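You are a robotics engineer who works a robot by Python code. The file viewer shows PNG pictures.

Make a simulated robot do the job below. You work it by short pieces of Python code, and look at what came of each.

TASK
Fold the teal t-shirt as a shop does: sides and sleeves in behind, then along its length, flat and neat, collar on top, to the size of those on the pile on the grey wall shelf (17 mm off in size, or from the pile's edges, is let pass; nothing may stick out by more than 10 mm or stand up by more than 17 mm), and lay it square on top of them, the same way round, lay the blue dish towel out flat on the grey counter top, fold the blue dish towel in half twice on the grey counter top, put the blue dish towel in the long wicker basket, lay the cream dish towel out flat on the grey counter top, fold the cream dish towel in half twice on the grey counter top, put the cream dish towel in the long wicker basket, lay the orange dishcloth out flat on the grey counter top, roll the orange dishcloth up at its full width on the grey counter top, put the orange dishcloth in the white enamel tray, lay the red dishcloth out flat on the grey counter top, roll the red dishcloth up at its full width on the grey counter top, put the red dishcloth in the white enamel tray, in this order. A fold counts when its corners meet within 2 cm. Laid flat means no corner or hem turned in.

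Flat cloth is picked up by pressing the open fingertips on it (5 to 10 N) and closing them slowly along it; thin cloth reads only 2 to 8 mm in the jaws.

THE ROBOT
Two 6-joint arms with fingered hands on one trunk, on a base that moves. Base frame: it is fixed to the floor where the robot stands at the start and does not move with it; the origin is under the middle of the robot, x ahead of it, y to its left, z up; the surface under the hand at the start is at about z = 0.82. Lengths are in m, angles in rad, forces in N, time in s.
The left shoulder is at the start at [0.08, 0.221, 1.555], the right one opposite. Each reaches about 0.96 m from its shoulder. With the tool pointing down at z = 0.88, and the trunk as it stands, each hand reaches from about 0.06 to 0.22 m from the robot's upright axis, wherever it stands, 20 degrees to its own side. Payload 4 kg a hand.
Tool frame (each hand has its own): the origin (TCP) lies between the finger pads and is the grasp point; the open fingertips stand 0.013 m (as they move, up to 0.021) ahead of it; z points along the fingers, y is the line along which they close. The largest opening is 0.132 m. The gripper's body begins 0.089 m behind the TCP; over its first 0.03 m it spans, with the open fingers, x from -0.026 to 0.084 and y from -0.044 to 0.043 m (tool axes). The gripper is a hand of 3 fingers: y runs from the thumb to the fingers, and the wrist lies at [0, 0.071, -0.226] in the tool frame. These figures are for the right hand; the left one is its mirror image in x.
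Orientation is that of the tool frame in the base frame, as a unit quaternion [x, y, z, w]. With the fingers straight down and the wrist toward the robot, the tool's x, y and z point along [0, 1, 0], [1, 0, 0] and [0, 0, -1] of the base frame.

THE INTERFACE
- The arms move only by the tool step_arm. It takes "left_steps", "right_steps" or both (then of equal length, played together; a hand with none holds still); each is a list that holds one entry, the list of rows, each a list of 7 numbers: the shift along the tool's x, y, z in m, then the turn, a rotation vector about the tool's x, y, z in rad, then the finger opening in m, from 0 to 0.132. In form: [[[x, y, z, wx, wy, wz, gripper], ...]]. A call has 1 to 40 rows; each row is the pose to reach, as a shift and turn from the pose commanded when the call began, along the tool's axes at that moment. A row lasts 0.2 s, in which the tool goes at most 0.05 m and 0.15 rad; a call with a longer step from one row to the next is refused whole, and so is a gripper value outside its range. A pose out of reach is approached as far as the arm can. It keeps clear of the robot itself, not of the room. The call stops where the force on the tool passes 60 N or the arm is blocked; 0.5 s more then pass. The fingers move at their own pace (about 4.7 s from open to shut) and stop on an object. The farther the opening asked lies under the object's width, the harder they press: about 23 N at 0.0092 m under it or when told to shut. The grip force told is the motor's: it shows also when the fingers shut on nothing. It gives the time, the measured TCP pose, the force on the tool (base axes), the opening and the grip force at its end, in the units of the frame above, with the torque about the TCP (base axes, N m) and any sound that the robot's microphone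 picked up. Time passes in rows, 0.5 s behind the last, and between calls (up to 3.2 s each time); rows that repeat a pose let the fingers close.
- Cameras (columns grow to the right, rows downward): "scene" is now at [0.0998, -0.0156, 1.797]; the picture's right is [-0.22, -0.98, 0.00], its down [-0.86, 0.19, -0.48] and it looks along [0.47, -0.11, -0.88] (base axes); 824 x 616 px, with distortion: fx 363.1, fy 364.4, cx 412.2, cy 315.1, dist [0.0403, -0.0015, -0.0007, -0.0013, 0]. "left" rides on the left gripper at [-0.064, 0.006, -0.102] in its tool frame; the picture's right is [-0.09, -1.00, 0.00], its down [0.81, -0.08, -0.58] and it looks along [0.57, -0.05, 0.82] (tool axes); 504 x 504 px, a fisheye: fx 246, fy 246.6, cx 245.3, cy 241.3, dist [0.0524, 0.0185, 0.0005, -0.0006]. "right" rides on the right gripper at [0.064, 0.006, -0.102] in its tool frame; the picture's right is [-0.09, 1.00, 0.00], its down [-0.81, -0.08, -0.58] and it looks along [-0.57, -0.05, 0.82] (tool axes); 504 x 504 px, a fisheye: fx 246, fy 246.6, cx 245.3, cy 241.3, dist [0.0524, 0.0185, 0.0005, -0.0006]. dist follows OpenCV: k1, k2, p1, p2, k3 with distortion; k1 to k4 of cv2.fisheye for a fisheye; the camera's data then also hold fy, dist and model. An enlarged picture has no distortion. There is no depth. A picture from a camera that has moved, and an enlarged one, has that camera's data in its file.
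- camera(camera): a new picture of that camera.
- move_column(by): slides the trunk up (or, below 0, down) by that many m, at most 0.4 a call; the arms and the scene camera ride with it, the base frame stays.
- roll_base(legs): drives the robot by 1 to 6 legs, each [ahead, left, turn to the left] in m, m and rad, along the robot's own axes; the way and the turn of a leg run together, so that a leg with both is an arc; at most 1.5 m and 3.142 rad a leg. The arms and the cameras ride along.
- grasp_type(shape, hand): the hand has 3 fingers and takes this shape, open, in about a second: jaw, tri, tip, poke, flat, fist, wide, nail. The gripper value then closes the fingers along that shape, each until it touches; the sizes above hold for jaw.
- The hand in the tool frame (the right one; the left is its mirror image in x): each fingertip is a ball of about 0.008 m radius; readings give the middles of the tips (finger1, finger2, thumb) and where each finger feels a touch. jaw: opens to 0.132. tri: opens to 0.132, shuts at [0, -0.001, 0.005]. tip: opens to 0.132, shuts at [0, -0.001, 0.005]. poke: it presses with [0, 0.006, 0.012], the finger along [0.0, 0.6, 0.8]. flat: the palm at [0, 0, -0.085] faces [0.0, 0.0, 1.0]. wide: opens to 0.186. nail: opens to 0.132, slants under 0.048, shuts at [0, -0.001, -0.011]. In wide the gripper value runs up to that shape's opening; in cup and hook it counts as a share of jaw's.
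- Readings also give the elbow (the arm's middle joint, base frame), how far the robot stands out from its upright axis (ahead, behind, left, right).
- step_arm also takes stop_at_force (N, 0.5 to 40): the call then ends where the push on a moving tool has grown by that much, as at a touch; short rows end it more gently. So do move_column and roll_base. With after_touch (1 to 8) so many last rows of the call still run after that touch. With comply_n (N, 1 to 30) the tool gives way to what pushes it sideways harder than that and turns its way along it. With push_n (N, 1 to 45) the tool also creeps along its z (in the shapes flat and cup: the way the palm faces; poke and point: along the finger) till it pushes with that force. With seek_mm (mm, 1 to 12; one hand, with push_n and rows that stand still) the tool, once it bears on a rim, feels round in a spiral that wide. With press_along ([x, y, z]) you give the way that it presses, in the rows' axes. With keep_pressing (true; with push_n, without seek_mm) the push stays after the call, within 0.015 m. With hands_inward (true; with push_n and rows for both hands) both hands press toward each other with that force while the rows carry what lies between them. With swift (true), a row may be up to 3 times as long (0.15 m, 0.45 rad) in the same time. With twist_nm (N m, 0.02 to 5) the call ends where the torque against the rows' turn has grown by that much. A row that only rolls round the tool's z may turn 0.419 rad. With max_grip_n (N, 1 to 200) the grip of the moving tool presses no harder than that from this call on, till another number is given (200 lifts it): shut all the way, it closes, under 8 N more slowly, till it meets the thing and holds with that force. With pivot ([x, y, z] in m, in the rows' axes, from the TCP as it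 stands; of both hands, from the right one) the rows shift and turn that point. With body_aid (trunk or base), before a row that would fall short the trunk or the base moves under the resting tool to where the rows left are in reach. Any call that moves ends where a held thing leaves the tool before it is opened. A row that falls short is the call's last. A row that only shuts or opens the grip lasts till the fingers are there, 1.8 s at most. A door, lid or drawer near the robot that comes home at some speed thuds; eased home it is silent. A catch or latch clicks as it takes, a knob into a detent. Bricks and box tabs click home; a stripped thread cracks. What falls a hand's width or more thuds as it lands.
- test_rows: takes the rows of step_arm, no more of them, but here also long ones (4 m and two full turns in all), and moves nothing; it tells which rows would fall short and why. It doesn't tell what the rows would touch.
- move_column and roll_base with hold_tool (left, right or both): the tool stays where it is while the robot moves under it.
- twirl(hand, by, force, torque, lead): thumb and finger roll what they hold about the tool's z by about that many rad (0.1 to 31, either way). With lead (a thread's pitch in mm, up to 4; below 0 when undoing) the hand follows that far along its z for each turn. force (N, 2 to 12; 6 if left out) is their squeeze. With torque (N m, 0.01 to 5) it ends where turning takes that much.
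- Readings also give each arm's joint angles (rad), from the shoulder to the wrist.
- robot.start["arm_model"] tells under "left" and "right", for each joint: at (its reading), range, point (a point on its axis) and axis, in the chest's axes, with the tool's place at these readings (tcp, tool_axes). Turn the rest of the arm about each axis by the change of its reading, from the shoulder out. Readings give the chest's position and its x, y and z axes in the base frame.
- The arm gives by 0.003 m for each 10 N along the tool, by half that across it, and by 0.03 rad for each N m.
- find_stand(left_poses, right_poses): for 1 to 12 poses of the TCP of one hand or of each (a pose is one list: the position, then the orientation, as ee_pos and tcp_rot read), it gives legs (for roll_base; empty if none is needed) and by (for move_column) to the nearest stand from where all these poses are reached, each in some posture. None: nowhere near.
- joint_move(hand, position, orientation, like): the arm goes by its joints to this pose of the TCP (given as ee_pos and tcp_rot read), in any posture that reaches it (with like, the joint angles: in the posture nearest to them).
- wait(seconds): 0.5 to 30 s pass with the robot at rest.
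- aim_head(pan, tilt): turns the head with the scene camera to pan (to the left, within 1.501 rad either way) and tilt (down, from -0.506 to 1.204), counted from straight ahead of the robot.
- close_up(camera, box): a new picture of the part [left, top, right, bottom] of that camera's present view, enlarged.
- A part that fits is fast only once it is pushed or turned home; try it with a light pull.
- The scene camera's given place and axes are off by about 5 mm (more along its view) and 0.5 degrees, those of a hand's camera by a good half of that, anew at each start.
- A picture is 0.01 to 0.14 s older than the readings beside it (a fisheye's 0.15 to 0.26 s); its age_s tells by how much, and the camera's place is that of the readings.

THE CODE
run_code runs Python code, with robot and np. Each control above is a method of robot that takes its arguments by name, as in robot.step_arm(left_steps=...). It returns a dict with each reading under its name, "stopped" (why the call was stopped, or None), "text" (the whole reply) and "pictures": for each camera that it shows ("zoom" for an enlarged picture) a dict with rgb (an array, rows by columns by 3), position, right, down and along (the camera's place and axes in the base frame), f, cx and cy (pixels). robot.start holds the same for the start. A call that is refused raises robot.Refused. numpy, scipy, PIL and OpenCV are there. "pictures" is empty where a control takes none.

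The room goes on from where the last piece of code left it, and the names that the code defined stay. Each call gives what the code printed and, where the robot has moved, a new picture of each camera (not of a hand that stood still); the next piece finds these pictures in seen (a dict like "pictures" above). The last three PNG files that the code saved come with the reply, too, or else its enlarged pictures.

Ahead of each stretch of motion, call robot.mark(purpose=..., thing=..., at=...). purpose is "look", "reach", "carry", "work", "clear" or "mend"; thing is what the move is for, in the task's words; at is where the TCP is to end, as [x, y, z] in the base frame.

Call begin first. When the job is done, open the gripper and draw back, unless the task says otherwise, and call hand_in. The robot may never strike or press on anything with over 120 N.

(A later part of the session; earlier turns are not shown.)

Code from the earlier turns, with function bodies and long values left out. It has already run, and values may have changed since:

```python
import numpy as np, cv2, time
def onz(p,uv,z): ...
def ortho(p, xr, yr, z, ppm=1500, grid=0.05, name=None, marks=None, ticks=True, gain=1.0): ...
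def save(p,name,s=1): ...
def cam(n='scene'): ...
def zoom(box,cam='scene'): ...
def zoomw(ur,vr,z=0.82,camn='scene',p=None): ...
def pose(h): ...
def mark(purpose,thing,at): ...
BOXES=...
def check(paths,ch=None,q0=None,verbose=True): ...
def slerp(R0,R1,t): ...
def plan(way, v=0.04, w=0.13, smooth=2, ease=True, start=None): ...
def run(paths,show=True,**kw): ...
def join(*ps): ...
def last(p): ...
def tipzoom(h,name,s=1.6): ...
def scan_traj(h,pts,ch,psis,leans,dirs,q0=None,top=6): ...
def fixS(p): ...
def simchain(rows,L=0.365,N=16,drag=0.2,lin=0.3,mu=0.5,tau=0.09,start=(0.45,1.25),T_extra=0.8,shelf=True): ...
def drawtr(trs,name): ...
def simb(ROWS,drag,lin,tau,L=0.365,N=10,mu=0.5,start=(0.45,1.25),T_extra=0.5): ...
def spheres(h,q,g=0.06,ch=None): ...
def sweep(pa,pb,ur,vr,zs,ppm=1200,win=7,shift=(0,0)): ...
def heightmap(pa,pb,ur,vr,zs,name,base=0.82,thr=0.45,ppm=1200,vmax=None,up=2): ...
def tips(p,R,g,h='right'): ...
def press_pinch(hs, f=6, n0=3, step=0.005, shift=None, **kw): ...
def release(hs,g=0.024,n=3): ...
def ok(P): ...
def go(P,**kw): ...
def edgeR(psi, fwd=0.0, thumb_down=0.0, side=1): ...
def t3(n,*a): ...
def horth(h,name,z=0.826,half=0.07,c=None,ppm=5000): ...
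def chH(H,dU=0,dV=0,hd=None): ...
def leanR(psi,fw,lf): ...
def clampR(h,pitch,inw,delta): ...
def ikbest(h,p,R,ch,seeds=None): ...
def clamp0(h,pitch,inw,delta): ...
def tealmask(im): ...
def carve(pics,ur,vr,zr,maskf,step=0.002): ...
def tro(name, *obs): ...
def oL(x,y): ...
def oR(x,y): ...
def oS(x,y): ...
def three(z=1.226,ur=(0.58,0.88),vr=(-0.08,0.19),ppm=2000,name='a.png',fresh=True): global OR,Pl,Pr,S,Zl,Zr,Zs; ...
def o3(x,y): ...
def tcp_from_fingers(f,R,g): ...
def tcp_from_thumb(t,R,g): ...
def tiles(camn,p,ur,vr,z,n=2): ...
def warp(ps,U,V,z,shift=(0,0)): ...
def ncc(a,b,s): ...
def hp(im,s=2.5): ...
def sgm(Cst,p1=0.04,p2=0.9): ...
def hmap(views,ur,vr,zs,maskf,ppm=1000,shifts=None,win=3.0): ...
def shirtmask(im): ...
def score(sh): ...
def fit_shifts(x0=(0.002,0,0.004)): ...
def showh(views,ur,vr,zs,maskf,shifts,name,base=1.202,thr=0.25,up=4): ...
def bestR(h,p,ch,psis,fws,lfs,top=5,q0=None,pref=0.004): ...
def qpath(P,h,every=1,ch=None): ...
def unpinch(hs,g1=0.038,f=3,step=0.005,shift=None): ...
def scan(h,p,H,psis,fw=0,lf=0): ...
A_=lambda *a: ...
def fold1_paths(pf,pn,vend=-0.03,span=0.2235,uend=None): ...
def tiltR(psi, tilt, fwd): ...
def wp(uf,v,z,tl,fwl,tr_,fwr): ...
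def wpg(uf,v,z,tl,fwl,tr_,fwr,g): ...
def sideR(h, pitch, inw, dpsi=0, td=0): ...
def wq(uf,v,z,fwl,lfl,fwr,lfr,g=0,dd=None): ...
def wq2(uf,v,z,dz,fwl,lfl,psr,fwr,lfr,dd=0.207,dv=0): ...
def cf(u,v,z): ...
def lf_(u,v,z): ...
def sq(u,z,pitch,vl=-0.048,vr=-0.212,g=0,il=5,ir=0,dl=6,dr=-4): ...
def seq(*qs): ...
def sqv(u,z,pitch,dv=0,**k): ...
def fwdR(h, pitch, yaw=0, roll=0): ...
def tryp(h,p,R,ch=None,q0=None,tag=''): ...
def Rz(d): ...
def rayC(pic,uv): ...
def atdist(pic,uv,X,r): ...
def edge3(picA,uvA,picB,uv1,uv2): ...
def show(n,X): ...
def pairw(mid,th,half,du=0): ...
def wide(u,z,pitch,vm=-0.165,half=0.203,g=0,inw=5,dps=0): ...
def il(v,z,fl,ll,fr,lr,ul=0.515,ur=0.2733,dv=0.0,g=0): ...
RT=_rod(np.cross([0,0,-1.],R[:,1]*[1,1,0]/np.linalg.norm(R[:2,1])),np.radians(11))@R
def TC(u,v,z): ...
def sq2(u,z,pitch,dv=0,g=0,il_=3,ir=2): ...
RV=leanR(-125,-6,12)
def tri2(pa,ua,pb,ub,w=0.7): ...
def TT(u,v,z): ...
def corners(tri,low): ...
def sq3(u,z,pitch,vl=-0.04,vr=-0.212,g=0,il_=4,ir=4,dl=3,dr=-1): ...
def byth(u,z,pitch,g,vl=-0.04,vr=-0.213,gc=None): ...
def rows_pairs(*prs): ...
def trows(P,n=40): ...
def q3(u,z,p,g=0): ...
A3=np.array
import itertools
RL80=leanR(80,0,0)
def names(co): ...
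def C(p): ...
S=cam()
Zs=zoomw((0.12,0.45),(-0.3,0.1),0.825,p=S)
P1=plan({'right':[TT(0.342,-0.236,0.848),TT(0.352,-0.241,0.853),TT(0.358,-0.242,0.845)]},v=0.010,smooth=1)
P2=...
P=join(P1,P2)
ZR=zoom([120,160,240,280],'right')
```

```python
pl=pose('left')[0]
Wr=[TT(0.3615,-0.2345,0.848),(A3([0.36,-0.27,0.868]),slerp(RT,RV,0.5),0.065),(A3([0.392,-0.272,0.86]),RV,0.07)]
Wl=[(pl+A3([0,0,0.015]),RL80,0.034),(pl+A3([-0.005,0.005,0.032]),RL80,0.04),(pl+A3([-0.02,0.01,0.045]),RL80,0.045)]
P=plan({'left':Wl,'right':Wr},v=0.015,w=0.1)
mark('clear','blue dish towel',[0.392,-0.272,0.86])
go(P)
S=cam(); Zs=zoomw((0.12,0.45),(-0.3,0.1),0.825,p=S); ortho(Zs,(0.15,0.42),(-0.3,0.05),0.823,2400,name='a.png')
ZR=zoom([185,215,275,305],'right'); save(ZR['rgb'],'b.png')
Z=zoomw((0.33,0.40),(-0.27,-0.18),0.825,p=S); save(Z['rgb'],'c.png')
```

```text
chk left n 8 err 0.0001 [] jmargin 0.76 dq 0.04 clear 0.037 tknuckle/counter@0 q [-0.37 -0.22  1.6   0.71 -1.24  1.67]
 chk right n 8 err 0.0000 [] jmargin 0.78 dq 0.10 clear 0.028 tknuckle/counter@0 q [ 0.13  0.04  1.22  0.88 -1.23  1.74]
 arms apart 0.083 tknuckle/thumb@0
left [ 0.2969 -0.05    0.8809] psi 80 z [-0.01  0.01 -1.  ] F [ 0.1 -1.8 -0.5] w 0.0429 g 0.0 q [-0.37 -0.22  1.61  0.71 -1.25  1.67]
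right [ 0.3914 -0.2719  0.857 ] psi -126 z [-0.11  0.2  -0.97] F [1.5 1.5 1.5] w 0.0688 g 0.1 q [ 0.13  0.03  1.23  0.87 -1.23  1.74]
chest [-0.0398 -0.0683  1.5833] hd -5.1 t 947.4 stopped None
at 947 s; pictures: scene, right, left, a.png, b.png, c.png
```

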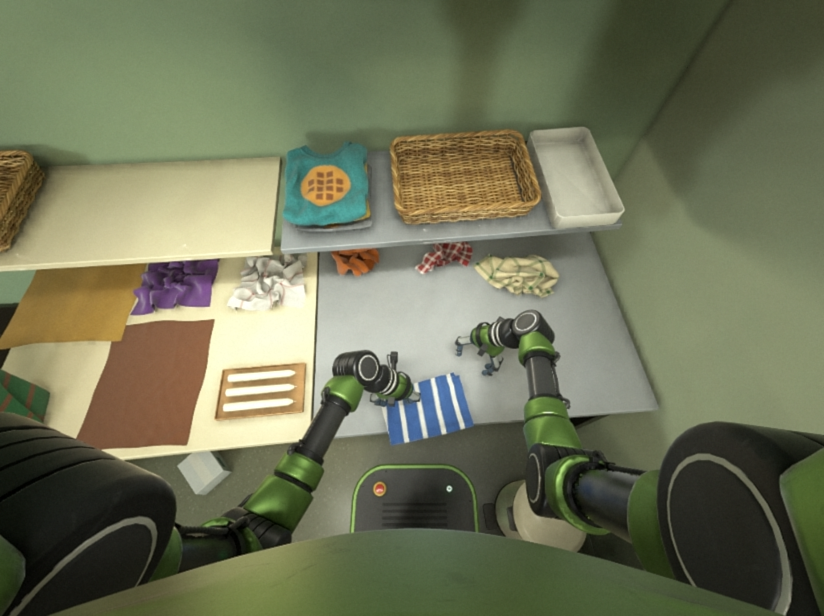

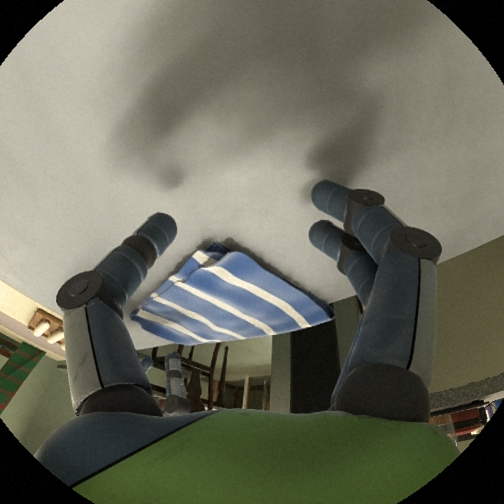

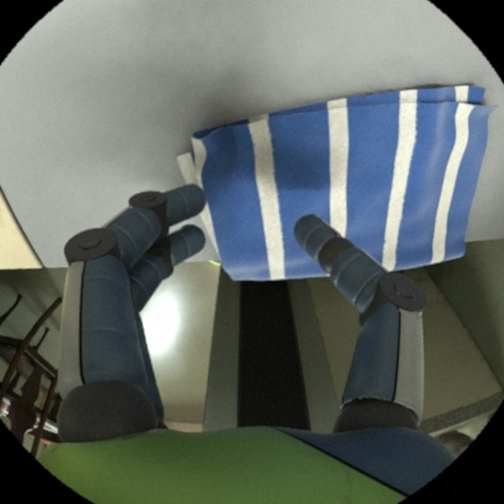

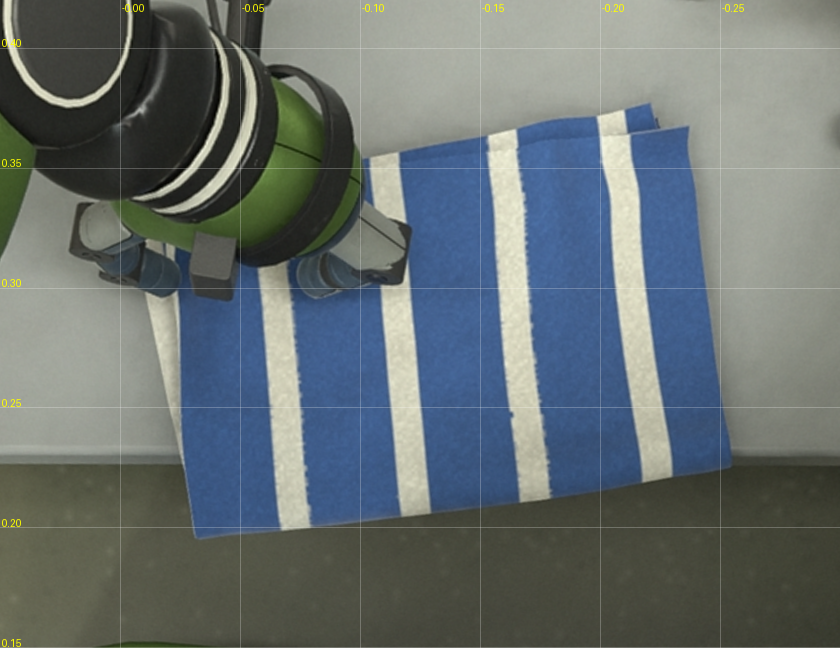

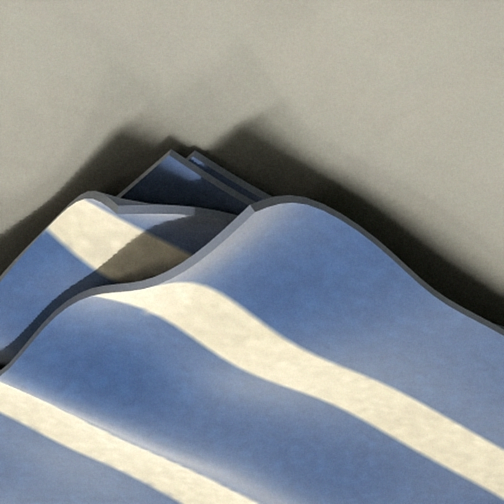

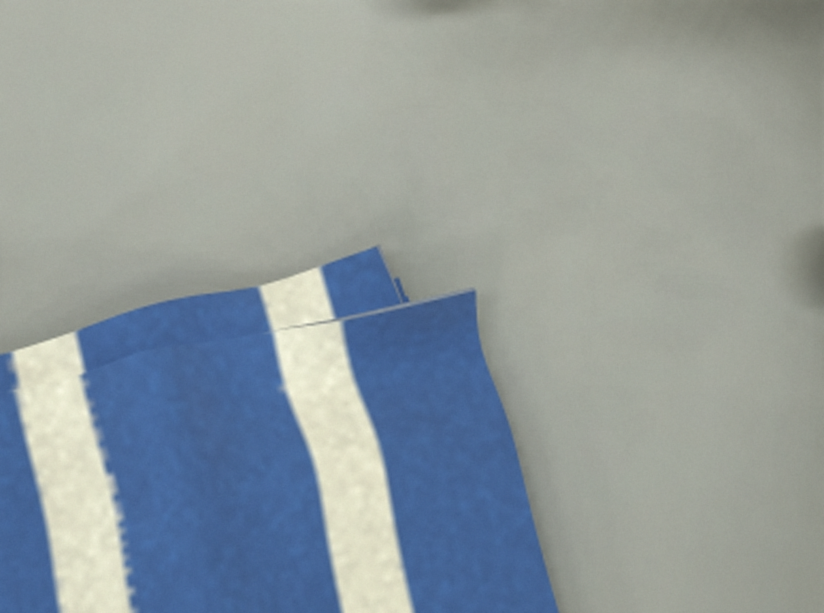

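```python
def spread(pts):
    for k,v in pts.items(): print(k,v)
    print([(a+'-'+b,round(1000*np.linalg.norm((pts[a]-pts[b])[:2]),1),round(1000*np.linalg.norm(pts[a]-pts[b]),1)) for a,b in itertools.combinations(pts,2)])
cB=tri2(ZR,(117,204),Z,(378,246)); cC=tri2(ZR,(252,206),Z,(475,289)); print(cB,cC)
spread({'A':onz(ZR,(193,150),0.822),'NT':onz(ZR,(171,150),0.8255),'B':cB[0],'C':cC[0]})
ZL=zoom([160,110,260,210],'left'); save(ZL['rgb'],'a.png')
```

```text
(array([ 0.3745, -0.2189,  0.8338]), np.float64(0.001925468455939682)) (array([ 0.3648, -0.2343,  0.835 ]), np.float64(0.0023965248047969345))
A [ 0.3683 -0.2232  0.822 ]
NT [ 0.3724 -0.224   0.8255]
B [ 0.3745 -0.2189  0.8338]
C [ 0.3648 -0.2343  0.835 ]
[('A-NT', np.float64(4.2), np.float64(5.5)), ('A-B', np.float64(7.5), np.float64(14.0)), ('A-C', np.float64(11.6), np.float64(17.5)), ('NT-B', np.float64(5.5), np.float64(10.0)), ('NT-C', np.float64(12.8), np.float64(16.0)), ('B-C', np.float64(18.2), np.float64(18.3))]
at 947 s; pictures: a.png
```

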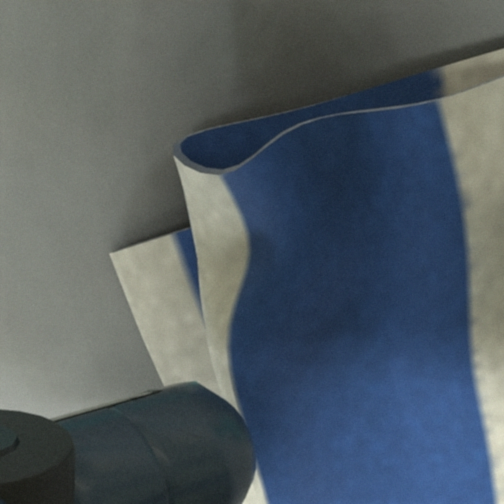

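```python
cen=A3([0.288,-0.135])
def Rp(psi): return leanR(psi,0,0)
P1=plan({'right':[(A3([0.36,-0.22,0.885]),Rp(-125),0.07),(A3([0.30,-0.15,0.875]),Rp(-125),0.07),(A3([0.288,-0.137,0.86]),Rp(-125),0.07),(A3([0.288,-0.137,0.838]),Rp(-125),0.07)],
         'left':[(A3([0.27,-0.0,0.895]),Rp(60),0.045),(A3([0.24,0.06,0.905]),Rz(25)@q3(0,0,15)['left'][1],0.045),(A3([0.21,0.09,0.905]),q3(0,0,30)['left'][1],0.045),(A3([0.19,0.09,0.90]),q3(0,0,40)['left'][1],0.045)]},v=0.03)
check(P1)
Wr=[(A3([0.34,-0.14,0.837]),Rp(-122),0.07),(A3([0.372,-0.15,0.837]),Rp(-95),0.07),(A3([0.378,-0.155,0.837]),Rp(-40),0.07),(A3([0.372,-0.15,0.837]),Rp(15),0.07),(A3([0.335,-0.14,0.837]),Rp(45),0.07),(A3([0.276,-0.135,0.837]),Rp(48),0.07)]
P2=plan({'right':Wr},v=0.012,w=0.1,start=last(P1))
P2['left']=[P1['left'][-1]]*len(P2['right'])
check(join(P1,P2)); print(len(P2['right']))
```

```text
chk right n 15 err 0.0001 [] jmargin 0.71 dq 0.12 clear 0.034 tknuckle/counter@14 q [-0.5  -0.26  1.5   0.55 -0.7   2.26]
 chk left n 15 err 0.0000 [] jmargin 0.34 dq 0.16 clear 0.078 tknuckle/counter@0 q [-0.6  -0.79  1.94  0.08 -1.1   0.65]
 arms apart 0.094 cam/palm@7
 chk right n 56 err 0.0001 [] jmargin 0.09 dq 0.12 clear 0.033 fknuckle/counter@44 q [-0.69  0.07  1.17 -0.16 -1.91 -0.23]
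 chk left n 56 err 0.0000 [] jmargin 0.34 dq 0.16 clear 0.078 tknuckle/counter@0 q [-0.6  -0.79  1.94  0.08 -1.1   0.65]
 arms apart 0.094 cam/palm@7
41
at 947 s; pictures: none, as the robot has not moved
```

```python
Zb=zoom([375,115,555,240],'scene')
ortho(Zb,(0.56,0.92),(-0.46,-0.04),1.236,2000,name='a.png')
ortho(Zb,(0.56,0.92),(-0.46,-0.04),1.177,2000,name='b.png')
print(BOXES)
```

```text
{'shelf': ([0.57, -0.61, 1.138], [0.88, 0.172, 1.175]), 'shelf2': ([0.57, 0.19, 1.135], [0.88, 1.2, 1.175]), 'basket': ([0.6, -0.41, 1.17], [0.86, -0.085, 1.238]), 'tray': ([0.578, -0.59, 1.17], [0.855, -0.435, 1.215]), 'pile': ([0.615, -0.035, 1.17], [0.84, 0.152, 1.203]), 'wall': ([0.872, -2, 0], [2, 2, 3]), 'rwall': ([-1, -2, 0], [2, -0.765, 3]), 'counter': ([0.222, -0.76, 0.78], [0.87, 1.2, 0.82]), 'candles': ([0.28, 0.197, 0.8], [0.44, 0.48, 0.85]), 'cabinet': ([-1, -0.8, 0], [-0.35, -0.1, 0.92])}
at 947 s; pictures: a.png, b.png
```

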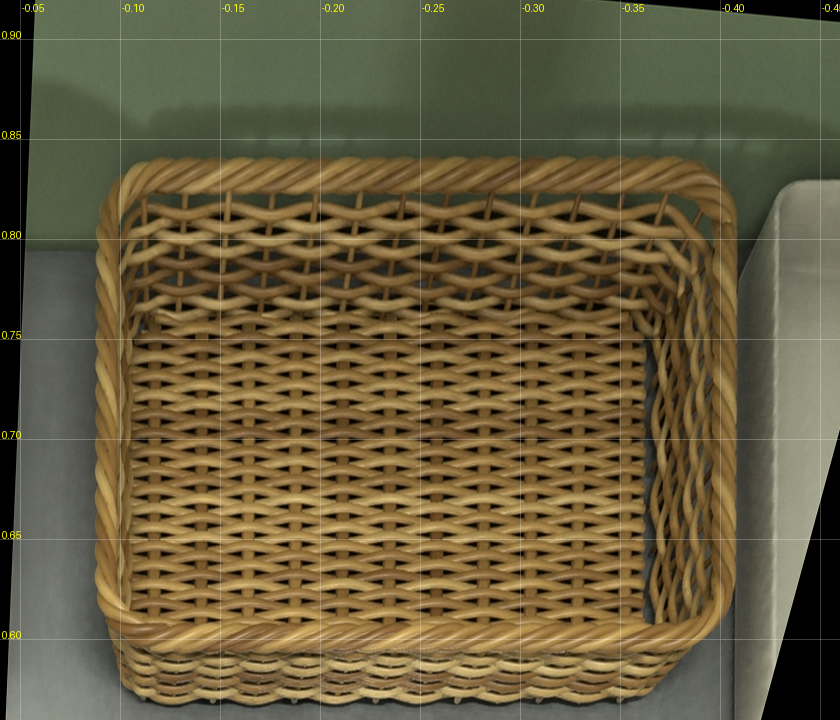

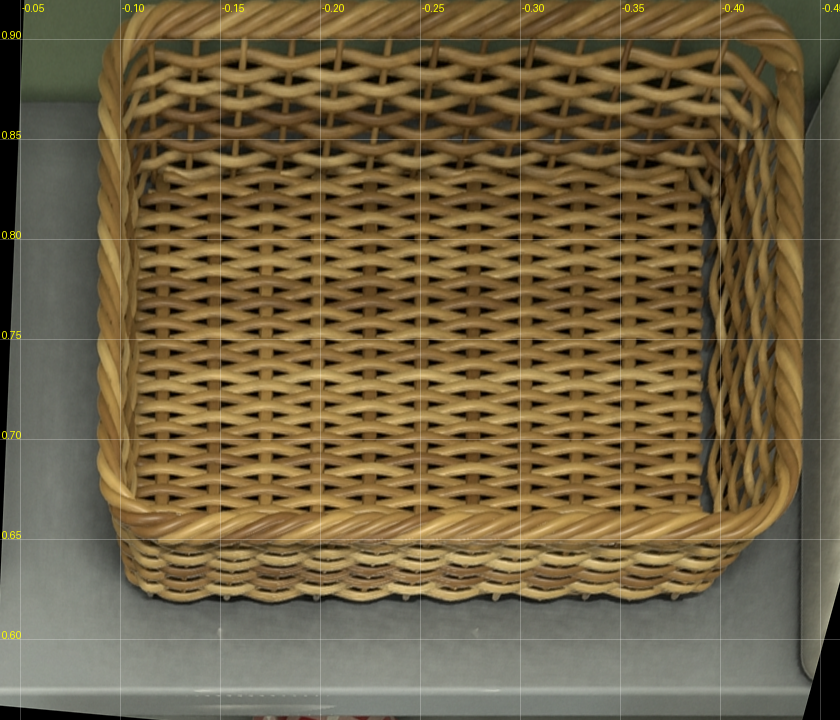

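```python
def qb(u,z,p,vm=-0.25,g=0,half=0.087,**k): return sq3(u,z,p,vl=vm+half,vr=vm-half,g=g,**k)
W=seq(qb(0.215,0.835,68,vm=-0.13),qb(0.25,0.92,60,vm=-0.13),qb(0.34,1.02,58,vm=-0.15),qb(0.44,1.2,70,vm=-0.19),qb(0.50,1.385,80,vm=-0.22),qb(0.62,1.41,70,vm=-0.24),qb(0.79,1.39,58),qb(0.80,1.32,52),qb(0.755,1.275,42),qb(0.715,1.235,32),qb(0.705,1.215,27))
P=plan(W,v=0.035,start={h:W[h][0] for h in W})
print(len(P['left']))
check(P)
for w_ in zip(W['left'],W['right']):
    print(w_[0][0], [ (lambda r:r)(tryp(h,x[0],x[1])) for h,x in zip(['left','right'],w_)])
```

```text
35
 chk left n 35 err 0.0080 [21, 22] jmargin 0.00 dq 1.28 clear -0.012 tknuckle/basket@32 q [-0.35  0.98  0.81  0.19 -1.96  0.51]
 chk right n 35 err 0.0444 [20, 21, 22, 23, 24, 32, 33, 34] jmargin 0.00 dq 1.51 clear -0.012 tknuckle/basket@32 q [-0.    0.89  1.    0.03 -2.01 -0.13]
 arms apart 0.013 cam/cam@21
 left [ 0.215 -0.043  0.835] err [0.] m 0.25 [-1.62 -0.33  0.    1.27 -0.59 -1.01  2.02]
 right [ 0.215 -0.217  0.835] err [0.] m 0.45 [-1.41 -0.55  0.    1.38 -0.68 -0.78  1.74]
(0.215, -0.04300000000000001, 0.835) [array([-1.6174, -0.3262,  0.    ,  1.2698, -0.5938, -1.0058,  2.0207]), array([-1.4135, -0.546 ,  0.    ,  1.3774, -0.6805, -0.7814,  1.736 ])]
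 left [ 0.25  -0.043  0.92 ] err [0.] m 0.59 [-1.28 -0.49  0.    1.75 -0.36 -1.12  1.48]
 right [ 0.25  -0.217  0.92 ] err [0.] m 0.49 [-0.8  -0.67  0.    1.83 -0.25 -0.88  0.77]
(0.25, -0.04300000000000001, 0.92) [array([-1.2797, -0.4861,  0.    ,  1.7461, -0.3553, -1.1243,  1.4819]), array([-0.7972, -0.6655,  0.    ,  1.8254, -0.2477, -0.8792,  0.7735])]
 left [ 0.34  -0.063  1.02 ] err [0.0001] m 0.55 [-0.88 -0.41  0.    2.01 -0.21 -1.36  0.97]
 right [ 0.34  -0.237  1.02 ] err [0.] m 0.46 [-0.34 -0.56  0.    2.1  -0.04 -1.23  0.19]
(0.34, -0.063, 1.02) [array([-0.8761, -0.4067,  0.    ,  2.0146, -0.2078, -1.3599,  0.9654]), array([-0.3371, -0.5569,  0.    ,  2.104 , -0.0361, -1.2335,  0.1893])]
 left [ 0.44  -0.103  1.2  ] err [0.] m 0.34 [-0.77 -0.14  0.    2.23 -0.33 -1.66  0.73]
 right [ 0.44  -0.277  1.2  ] err [0.] m 0.18 [-0.1  -0.33  0.    2.38  0.04 -1.54 -0.05]
(0.44, -0.10300000000000001, 1.2) [array([-0.7709, -0.138 ,  0.    ,  2.226 , -0.3261, -1.6604,  0.7317]), array([-0.1018, -0.3252,  0.    ,  2.3848,  0.0365, -1.537 , -0.0488])]
 left [ 0.5   -0.133  1.385] err [0.] m 0.06 [-0.74  0.25  0.    2.31 -0.46 -1.94  0.49]
 right [ 0.5   -0.307  1.385] err [0.] m 0.04 [ 0.01  0.1   0.    2.53  0.11 -1.94 -0.09]
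(0.5, -0.133, 1.385) [array([-0.7444,  0.2485,  0.    ,  2.3069, -0.461 , -1.9441,  0.4906]), array([ 0.0092,  0.0978,  0.    ,  2.5305,  0.1132, -1.9352, -0.0937])]
 left [ 0.62  -0.153  1.41 ] err [0.0116] m 0.0 [-0.55  0.6   0.    1.93 -0.25 -2.01  0.44]
 right [ 0.62  -0.327  1.41 ] err [0.0384] m 0.0 [ 0.02  0.51  0.    2.12  0.12 -2.01 -0.1 ]
(0.62, -0.153, 1.41) [array([-0.5476,  0.5959,  0.    ,  1.9348, -0.2548, -2.0071,  0.4365]), array([ 0.0236,  0.51  ,  0.    ,  2.1159,  0.115 , -2.0071, -0.0976])]
 left [ 0.79  -0.163  1.39 ] err [0.] m 0.19 [-0.37  1.02  0.    1.11 -0.06 -1.81  0.42]
 right [ 0.79  -0.337  1.39 ] err [0.0001] m 0.1 [ 0.    0.94  0.    1.27  0.07 -1.9  -0.12]
(0.79, -0.163, 1.39) [array([-0.3722,  1.018 ,  0.    ,  1.1126, -0.06  , -1.8127,  0.4194]), array([ 0.0024,  0.9442,  0.    ,  1.2682,  0.0748, -1.9037, -0.1212])]
 left [ 0.8   -0.163  1.32 ] err [0.] m 0.29 [-0.35  1.04  0.    0.9  -0.01 -1.71  0.43]
 right [ 0.8   -0.337  1.32 ] err [0.0001] m 0.19 [-0.    0.96  0.    1.07  0.06 -1.82 -0.13]
(0.8, -0.163, 1.32) [array([-0.3527,  1.04  ,  0.    ,  0.8968, -0.0091, -1.7133,  0.426 ]), array([-0.0018,  0.9552,  0.    ,  1.0692,  0.0625, -1.8203, -0.1287])]
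 left [ 0.755 -0.163  1.275] err [0.] m 0.15 [-0.36  0.98  0.    0.94  0.07 -1.85  0.46]
 right [ 0.755 -0.337  1.275] err [0.] m 0.03 [-0.    0.9   0.    1.11  0.05 -1.98 -0.13]
(0.755, -0.163, 1.275) [array([-0.3587,  0.9818,  0.    ,  0.9396,  0.0671, -1.8545,  0.4629]), array([-0.0006,  0.8974,  0.    ,  1.1083,  0.0494, -1.9757, -0.1278])]
 left [ 0.715 -0.163  1.235] err [0.] m 0.05 [-0.36  0.95  0.    0.92  0.15 -1.96  0.5 ]
 right [ 0.715 -0.337  1.235] err [0.0363] m 0.0 [-0.    0.87  0.    1.09  0.03 -2.01 -0.13]
(0.715, -0.163, 1.235) [array([-0.3595,  0.9546,  0.    ,  0.9156,  0.1512, -1.9572,  0.5014]), array([-0.0003,  0.8668,  0.    ,  1.0914,  0.0347, -2.0071, -0.1291])]
 left [ 0.705 -0.163  1.215] err [0.] m 0.05 [-0.35  0.98  0.    0.81  0.19 -1.96  0.51]
 right [ 0.705 -0.337  1.215] err [0.0444] m 0.0 [-0.    0.89  0.    1.    0.03 -2.01 -0.13]
(0.705, -0.163, 1.215) [array([-0.353 ,  0.9834,  0.    ,  0.8125,  0.191 , -1.961 ,  0.506 ]), array([-0.0017,  0.8885,  0.    ,  1.0039,  0.0265, -2.0071, -0.13  ])]
at 947 s; pictures: none, as the robot has not moved
```

```python
mark('reach','blue dish towel',[0.288,-0.137,0.838])
go(P1)
S=cam(); Zs=zoomw((0.12,0.5),(-0.33,0.1),0.825,p=S); ortho(Zs,(0.15,0.5),(-0.33,0.05),0.823,2000,name='a.png')
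```

```text
chk right n 15 err 0.0001 [] jmargin 0.71 dq 0.12 clear 0.034 tknuckle/counter@14 q [-0.5  -0.26  1.5   0.55 -0.7   2.26]
 chk left n 15 err 0.0000 [] jmargin 0.34 dq 0.16 clear 0.078 tknuckle/counter@0 q [-0.6  -0.79  1.94  0.08 -1.1   0.65]
 arms apart 0.094 cam/palm@7
left [0.1901 0.0907 0.8994] psi 4 z [ 0.64 -0.07 -0.76] F [ 0.3 -0.8  0. ] w 0.0429 g 0.0 q [-0.6  -0.79  1.94  0.08 -1.09  0.65]
right [ 0.2881 -0.1358  0.8381] psi -125 z [ 0.  0. -1.] F [1.1 1.5 0.6] w 0.0688 g 0.1 q [-0.5  -0.26  1.5   0.55 -0.69  2.26]
chest [-0.0416 -0.0672  1.5833] hd -5.1 t 951.0 stopped None
at 951 s; pictures: scene, right, left, a.png
```

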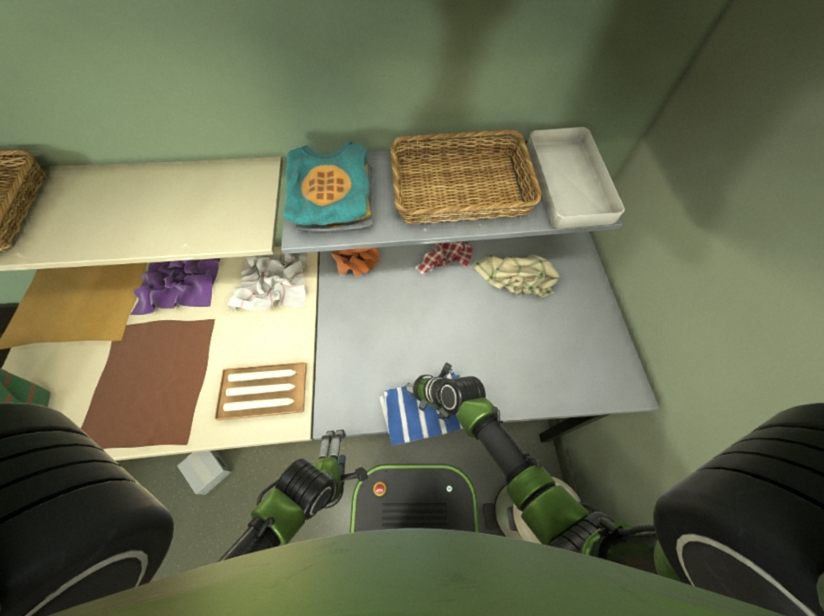

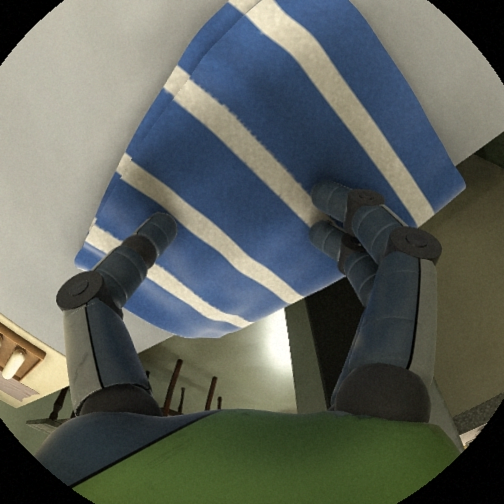

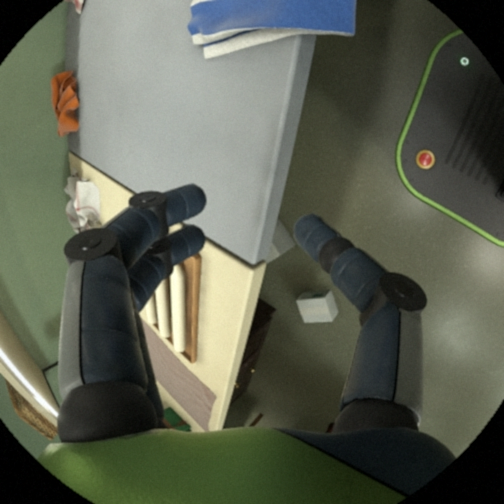

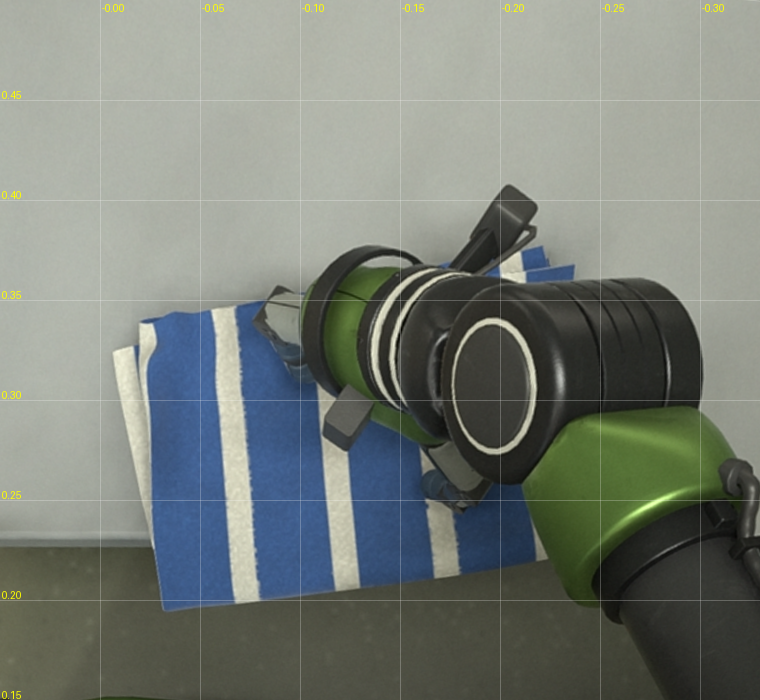

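```python
p0=pose('right')[0]
Wr=[(A3([0.34,-0.14,0.837]),Rp(-122),0.07),(A3([0.372,-0.15,0.837]),Rp(-95),0.07),(A3([0.378,-0.155,0.837]),Rp(-40),0.07),(A3([0.372,-0.15,0.837]),Rp(15),0.07),(A3([0.345,-0.143,0.837]),Rp(45),0.07)]
Pa=plan({'right':[(A3([0.288,-0.136,0.8362]),Rp(-125),0.07)]},v=0.001,ease=False)
P2=plan({'right':Wr},v=0.012,w=0.1,start=last(Pa))
P=join(Pa,P2); print(len(P['right']))
mark('carry','blue dish towel',[0.345,-0.143,0.837])
go(P,push_n=3.5)
S=cam(); Zs=zoomw((0.12,0.5),(-0.33,0.1),0.825,p=S); ortho(Zs,(0.15,0.5),(-0.33,0.05),0.823,2000,name='a.png')
```

```text
40
 chk right n 40 err 0.0000 [] jmargin 0.16 dq 0.12 clear 0.032 tknuckle/counter@3 q [-0.58  0.25  0.93 -0.2  -1.85 -0.29]
 arms apart 0.163 fknuckle/cam@39
left [0.1903 0.0909 0.8992] psi 4 z [ 0.64 -0.07 -0.77] F [ 0.1 -0.8  0. ] w 0.0429 g 0.0 q [-0.6  -0.79  1.94  0.08 -1.09  0.65]
right [ 0.3457 -0.1428  0.8369] psi 45 z [ 0. -0. -1.] F [2.1 0.2 3.6] w 0.0691 g 0.0 q [-0.58  0.24  0.94 -0.2  -1.85 -0.28]
chest [-0.0412 -0.0666  1.5833] hd -5.1 t 959.5 stopped None
at 959 s; pictures: scene, right, a.png
```

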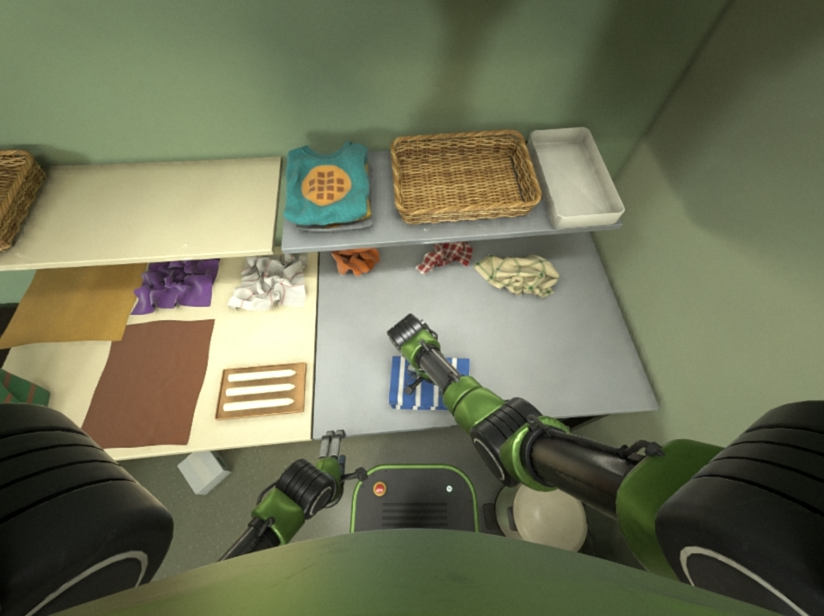

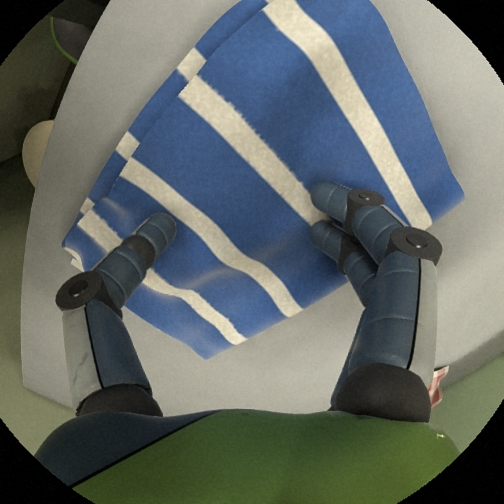

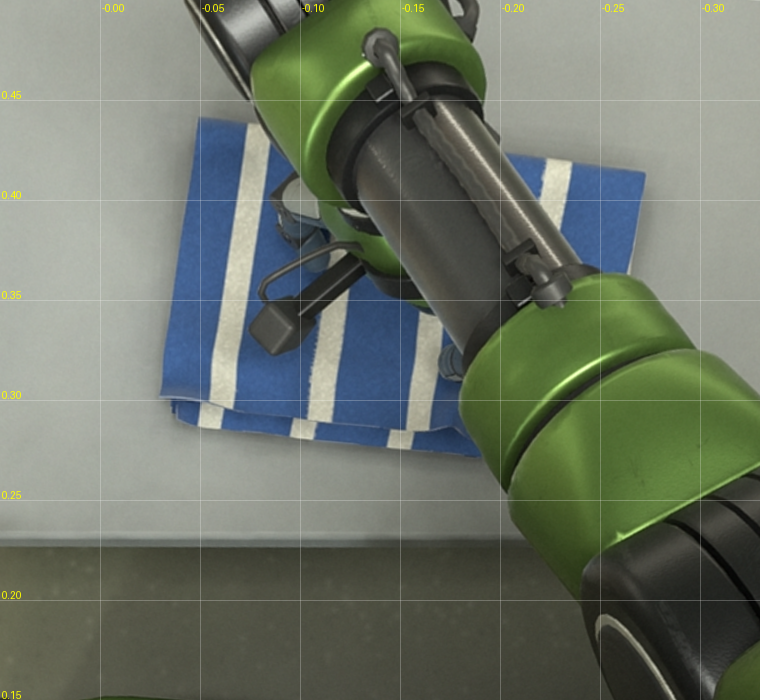

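```python
P=plan({'right':[(A3([0.31,-0.137,0.8365]),Rp(51),0.07),(A3([0.266,-0.132,0.8365]),Rp(52),0.07)]},v=0.01,w=0.05)
mark('carry','blue dish towel',[0.266,-0.132,0.837])
go(P,push_n=3.5)
S=cam(); Zs=zoomw((0.12,0.5),(-0.33,0.1),0.825,p=S); ortho(Zs,(0.15,0.42),(-0.3,0.05),0.823,2400,name='a.png')
```

```text
chk right n 11 err 0.0001 [] jmargin 0.10 dq 0.03 clear 0.033 fknuckle/counter@10 q [-0.73  0.05  1.19 -0.18 -1.91 -0.27]
 arms apart 0.116 cam/cam@10
left [0.1901 0.0909 0.8992] psi 4 z [ 0.64 -0.07 -0.77] F [ 0.  -0.6 -0.1] w 0.0429 g 0.1 q [-0.6  -0.79  1.94  0.08 -1.09  0.65]
right [ 0.2656 -0.1319  0.8371] psi 52 z [ 0.  0. -1.] F [3.  1.2 3.1] w 0.0691 g 0.1 q [-0.73  0.04  1.2  -0.18 -1.91 -0.27]
chest [-0.0415 -0.0666  1.5833] hd -5.1 t 962.2 stopped None
at 962 s; pictures: scene, right, a.png
```

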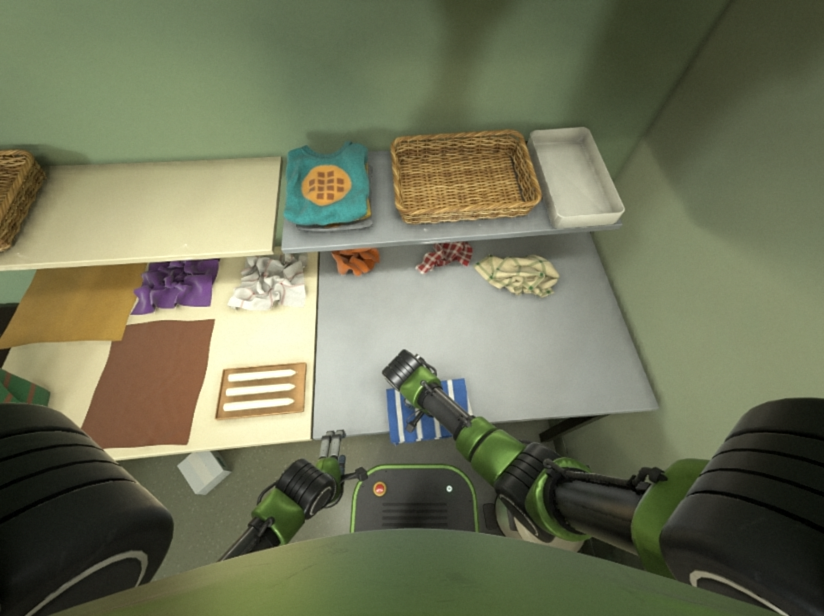

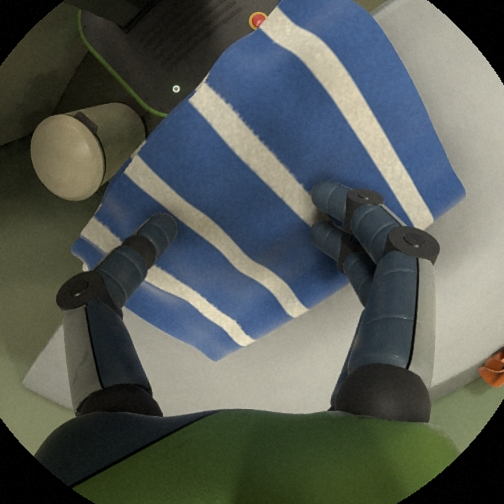

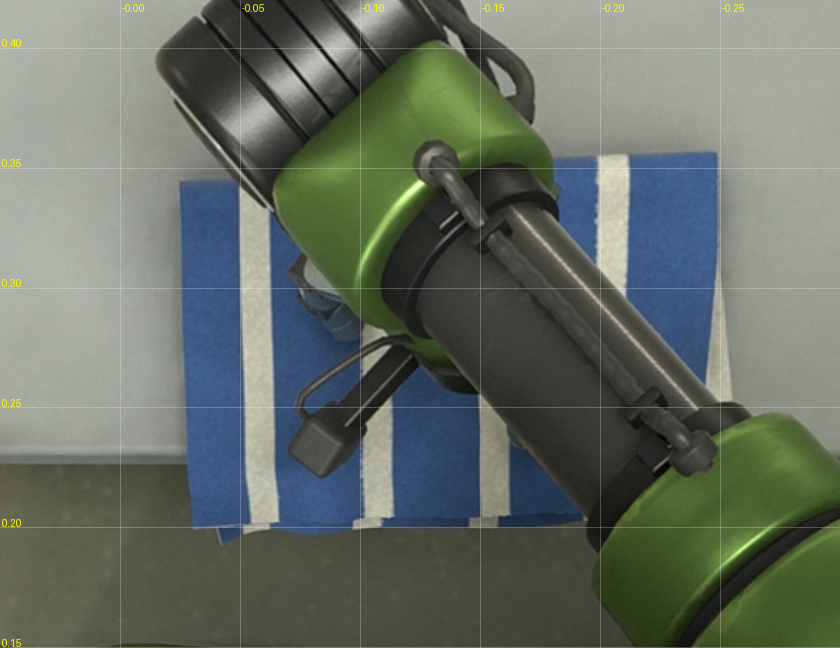

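```python
def q3(u,z,p,g=0): return sq3(u,z,p,vl=-0.055,vr=-0.228,g=g)
pr_=pose('right')[0]; pl=pose('left')[0]; Rl=pose('left')[1]
Wr=[(pr_+A3([0,0,0.025]),Rp(52),0.065),(A3([0.245,-0.19,0.885]),Rz(25)@q3(0,0,12)['right'][1],0.055),q3(0.195,0.88,38,g=0.052)['right'],q3(0.17,0.855,52,g=0.052)['right'],q3(0.168,0.832,58,g=0.052)['right']]
Wl=[(pl+A3([0,-0.01,0]),Rl,0.045),(A3([0.185,0.04,0.89]),Rl,0.05),(A3([0.178,-0.02,0.875]),q3(0,0,46)['left'][1],0.052),q3(0.17,0.855,52,g=0.052)['left'],q3(0.168,0.832,58,g=0.052)['left']]
P=plan({'left':Wl,'right':Wr},v=0.025,w=0.13); check(P); trows(P);
```

```text
chk left n 15 err 0.0000 [] jmargin 0.17 dq 0.13 clear 0.079 fknuckle/counter@14 q [-1.7  -0.34  1.38 -0.37 -1.05  1.96]
 chk right n 15 err 0.0001 [] jmargin 0.02 dq 0.52 clear 0.039 tknuckle/counter@0 q [-1.68 -0.63  1.51 -0.41 -0.89  1.79]
 arms apart 0.013 cam/cam@14
every row is in reach
left fingertips at the last pose, as now bent (base frame): [[0.199, -0.009, 0.856], [0.194, 0.015, 0.853], [0.165, -0.01, 0.804]]
right fingertips at the last pose, as now bent (base frame): [[0.248, -0.15, 0.864], [0.258, -0.172, 0.864], [0.209, -0.177, 0.793]]
at 962 s; pictures: scene
```

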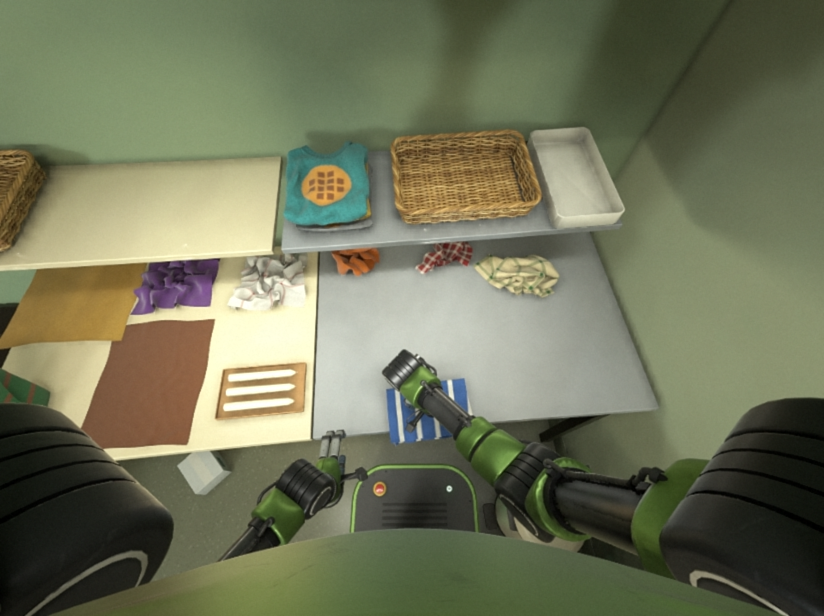

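```python
mark('reach','blue dish towel',[0.168,-0.055,0.832])
run(P)
S=cam(); Zs=zoomw((0.12,0.5),(-0.33,0.1),0.825,p=S); ortho(Zs,(0.15,0.42),(-0.3,0.05),0.823,2400,name='a.png')
ZL=zoom([185,120,325,260],'left'); ZR=zoom([175,120,315,260],'right')
save(np.hstack([ZL['rgb'],ZR['rgb']]),'b.png')
```

```text
left [ 0.1681 -0.0559  0.8318] psi 6 z [ 0.85 -0.07 -0.53] F [-0.1 -0.2  0.5] w 0.0502 g 0.1 q [-1.72 -0.34  1.38 -0.38 -1.05  1.98]
right [ 0.1672 -0.2295  0.8314] psi 2 z [ 0.84  0.07 -0.53] F [ 0.2  0.4 -0.9] w 0.0525 g 0.1 q [-1.73 -0.63  1.51 -0.4  -0.91  1.82]
chest [-0.0416 -0.0684  1.5833] hd -5.1 t 966.8 stopped None
at 967 s; pictures: scene, right, left, a.png, b.png
```

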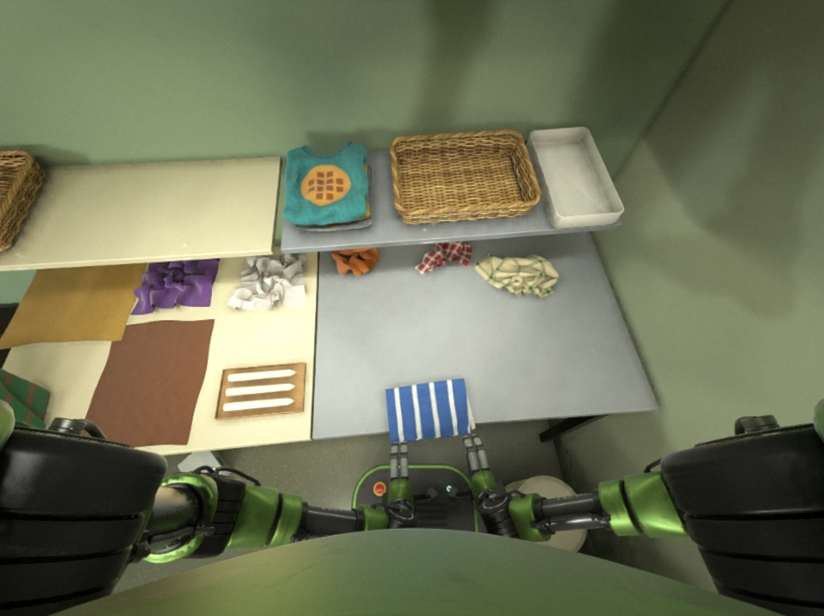

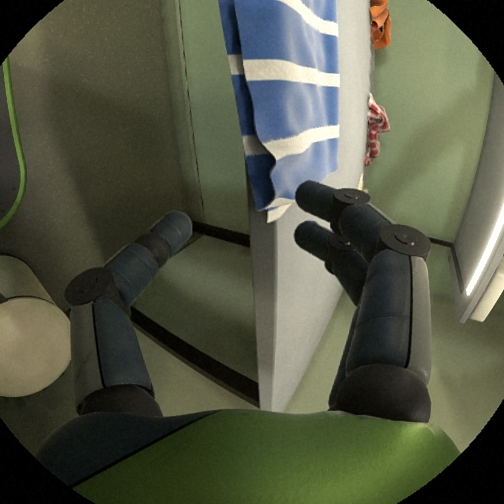

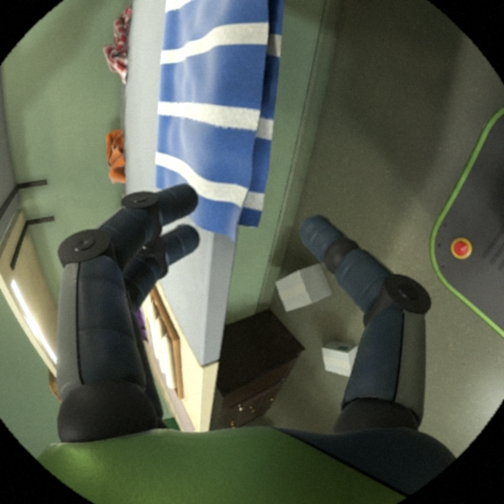

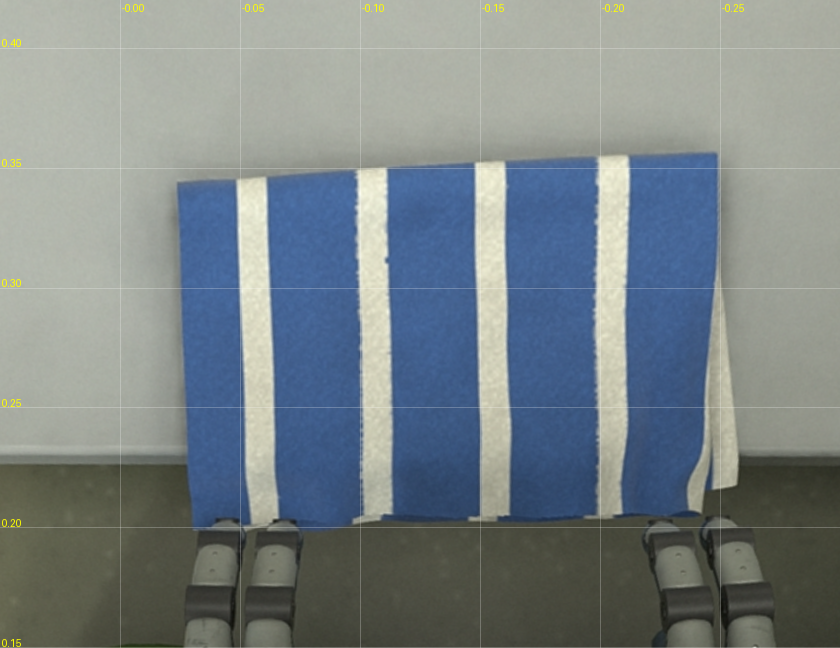

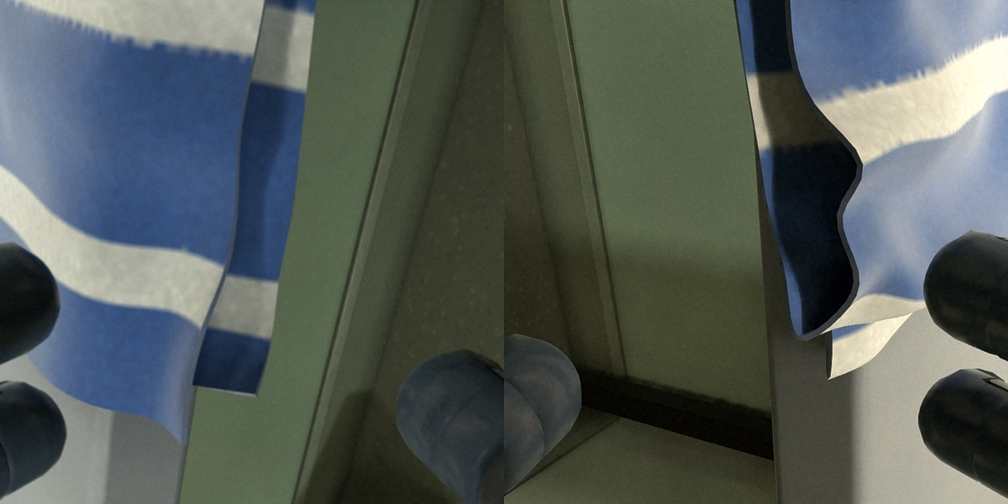

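```python
for z in [0.80,0.81,0.82,0.83]:
    print(z,'B',onz(ZL,(257,396),z),'C',onz(ZL,(185,446),z),'| Rtop',onz(ZR,(802-504,338),z),'Rbot',onz(ZR,(830-504,378),z))
print(tips(*pose('left'),0.052)); print(tips(*pose('right'),0.052))
```

```text
0.8 B [ 0.1969 -0.0368  0.8   ] C [ 0.2196 -0.0109  0.8   ] | Rtop [ 0.232  -0.2534  0.8   ] Rbot [ 0.2453 -0.2703  0.8   ]
0.81 B [ 0.1851 -0.0447  0.81  ] C [ 0.2054 -0.0215  0.81  ] | Rtop [ 0.2153 -0.2446  0.81  ] Rbot [ 0.2271 -0.2597  0.81  ]
0.82 B [ 0.1732 -0.0526  0.82  ] C [ 0.1912 -0.032   0.82  ] | Rtop [ 0.1986 -0.2359  0.82  ] Rbot [ 0.209  -0.2491  0.82  ]
0.83 B [ 0.1614 -0.0604  0.83  ] C [ 0.1771 -0.0426  0.83  ] | Rtop [ 0.1819 -0.2271  0.83  ] Rbot [ 0.1909 -0.2385  0.83  ]
[array([ 0.1907, -0.0424,  0.8569]), array([ 0.19  , -0.0663,  0.859 ]), array([ 0.153 , -0.0581,  0.8001])]
[array([ 0.1887, -0.2165,  0.8577]), array([ 0.1904, -0.2404,  0.8572]), array([ 0.1519, -0.2299,  0.7997])]
at 967 s; pictures: none, as the robot has not moved
```

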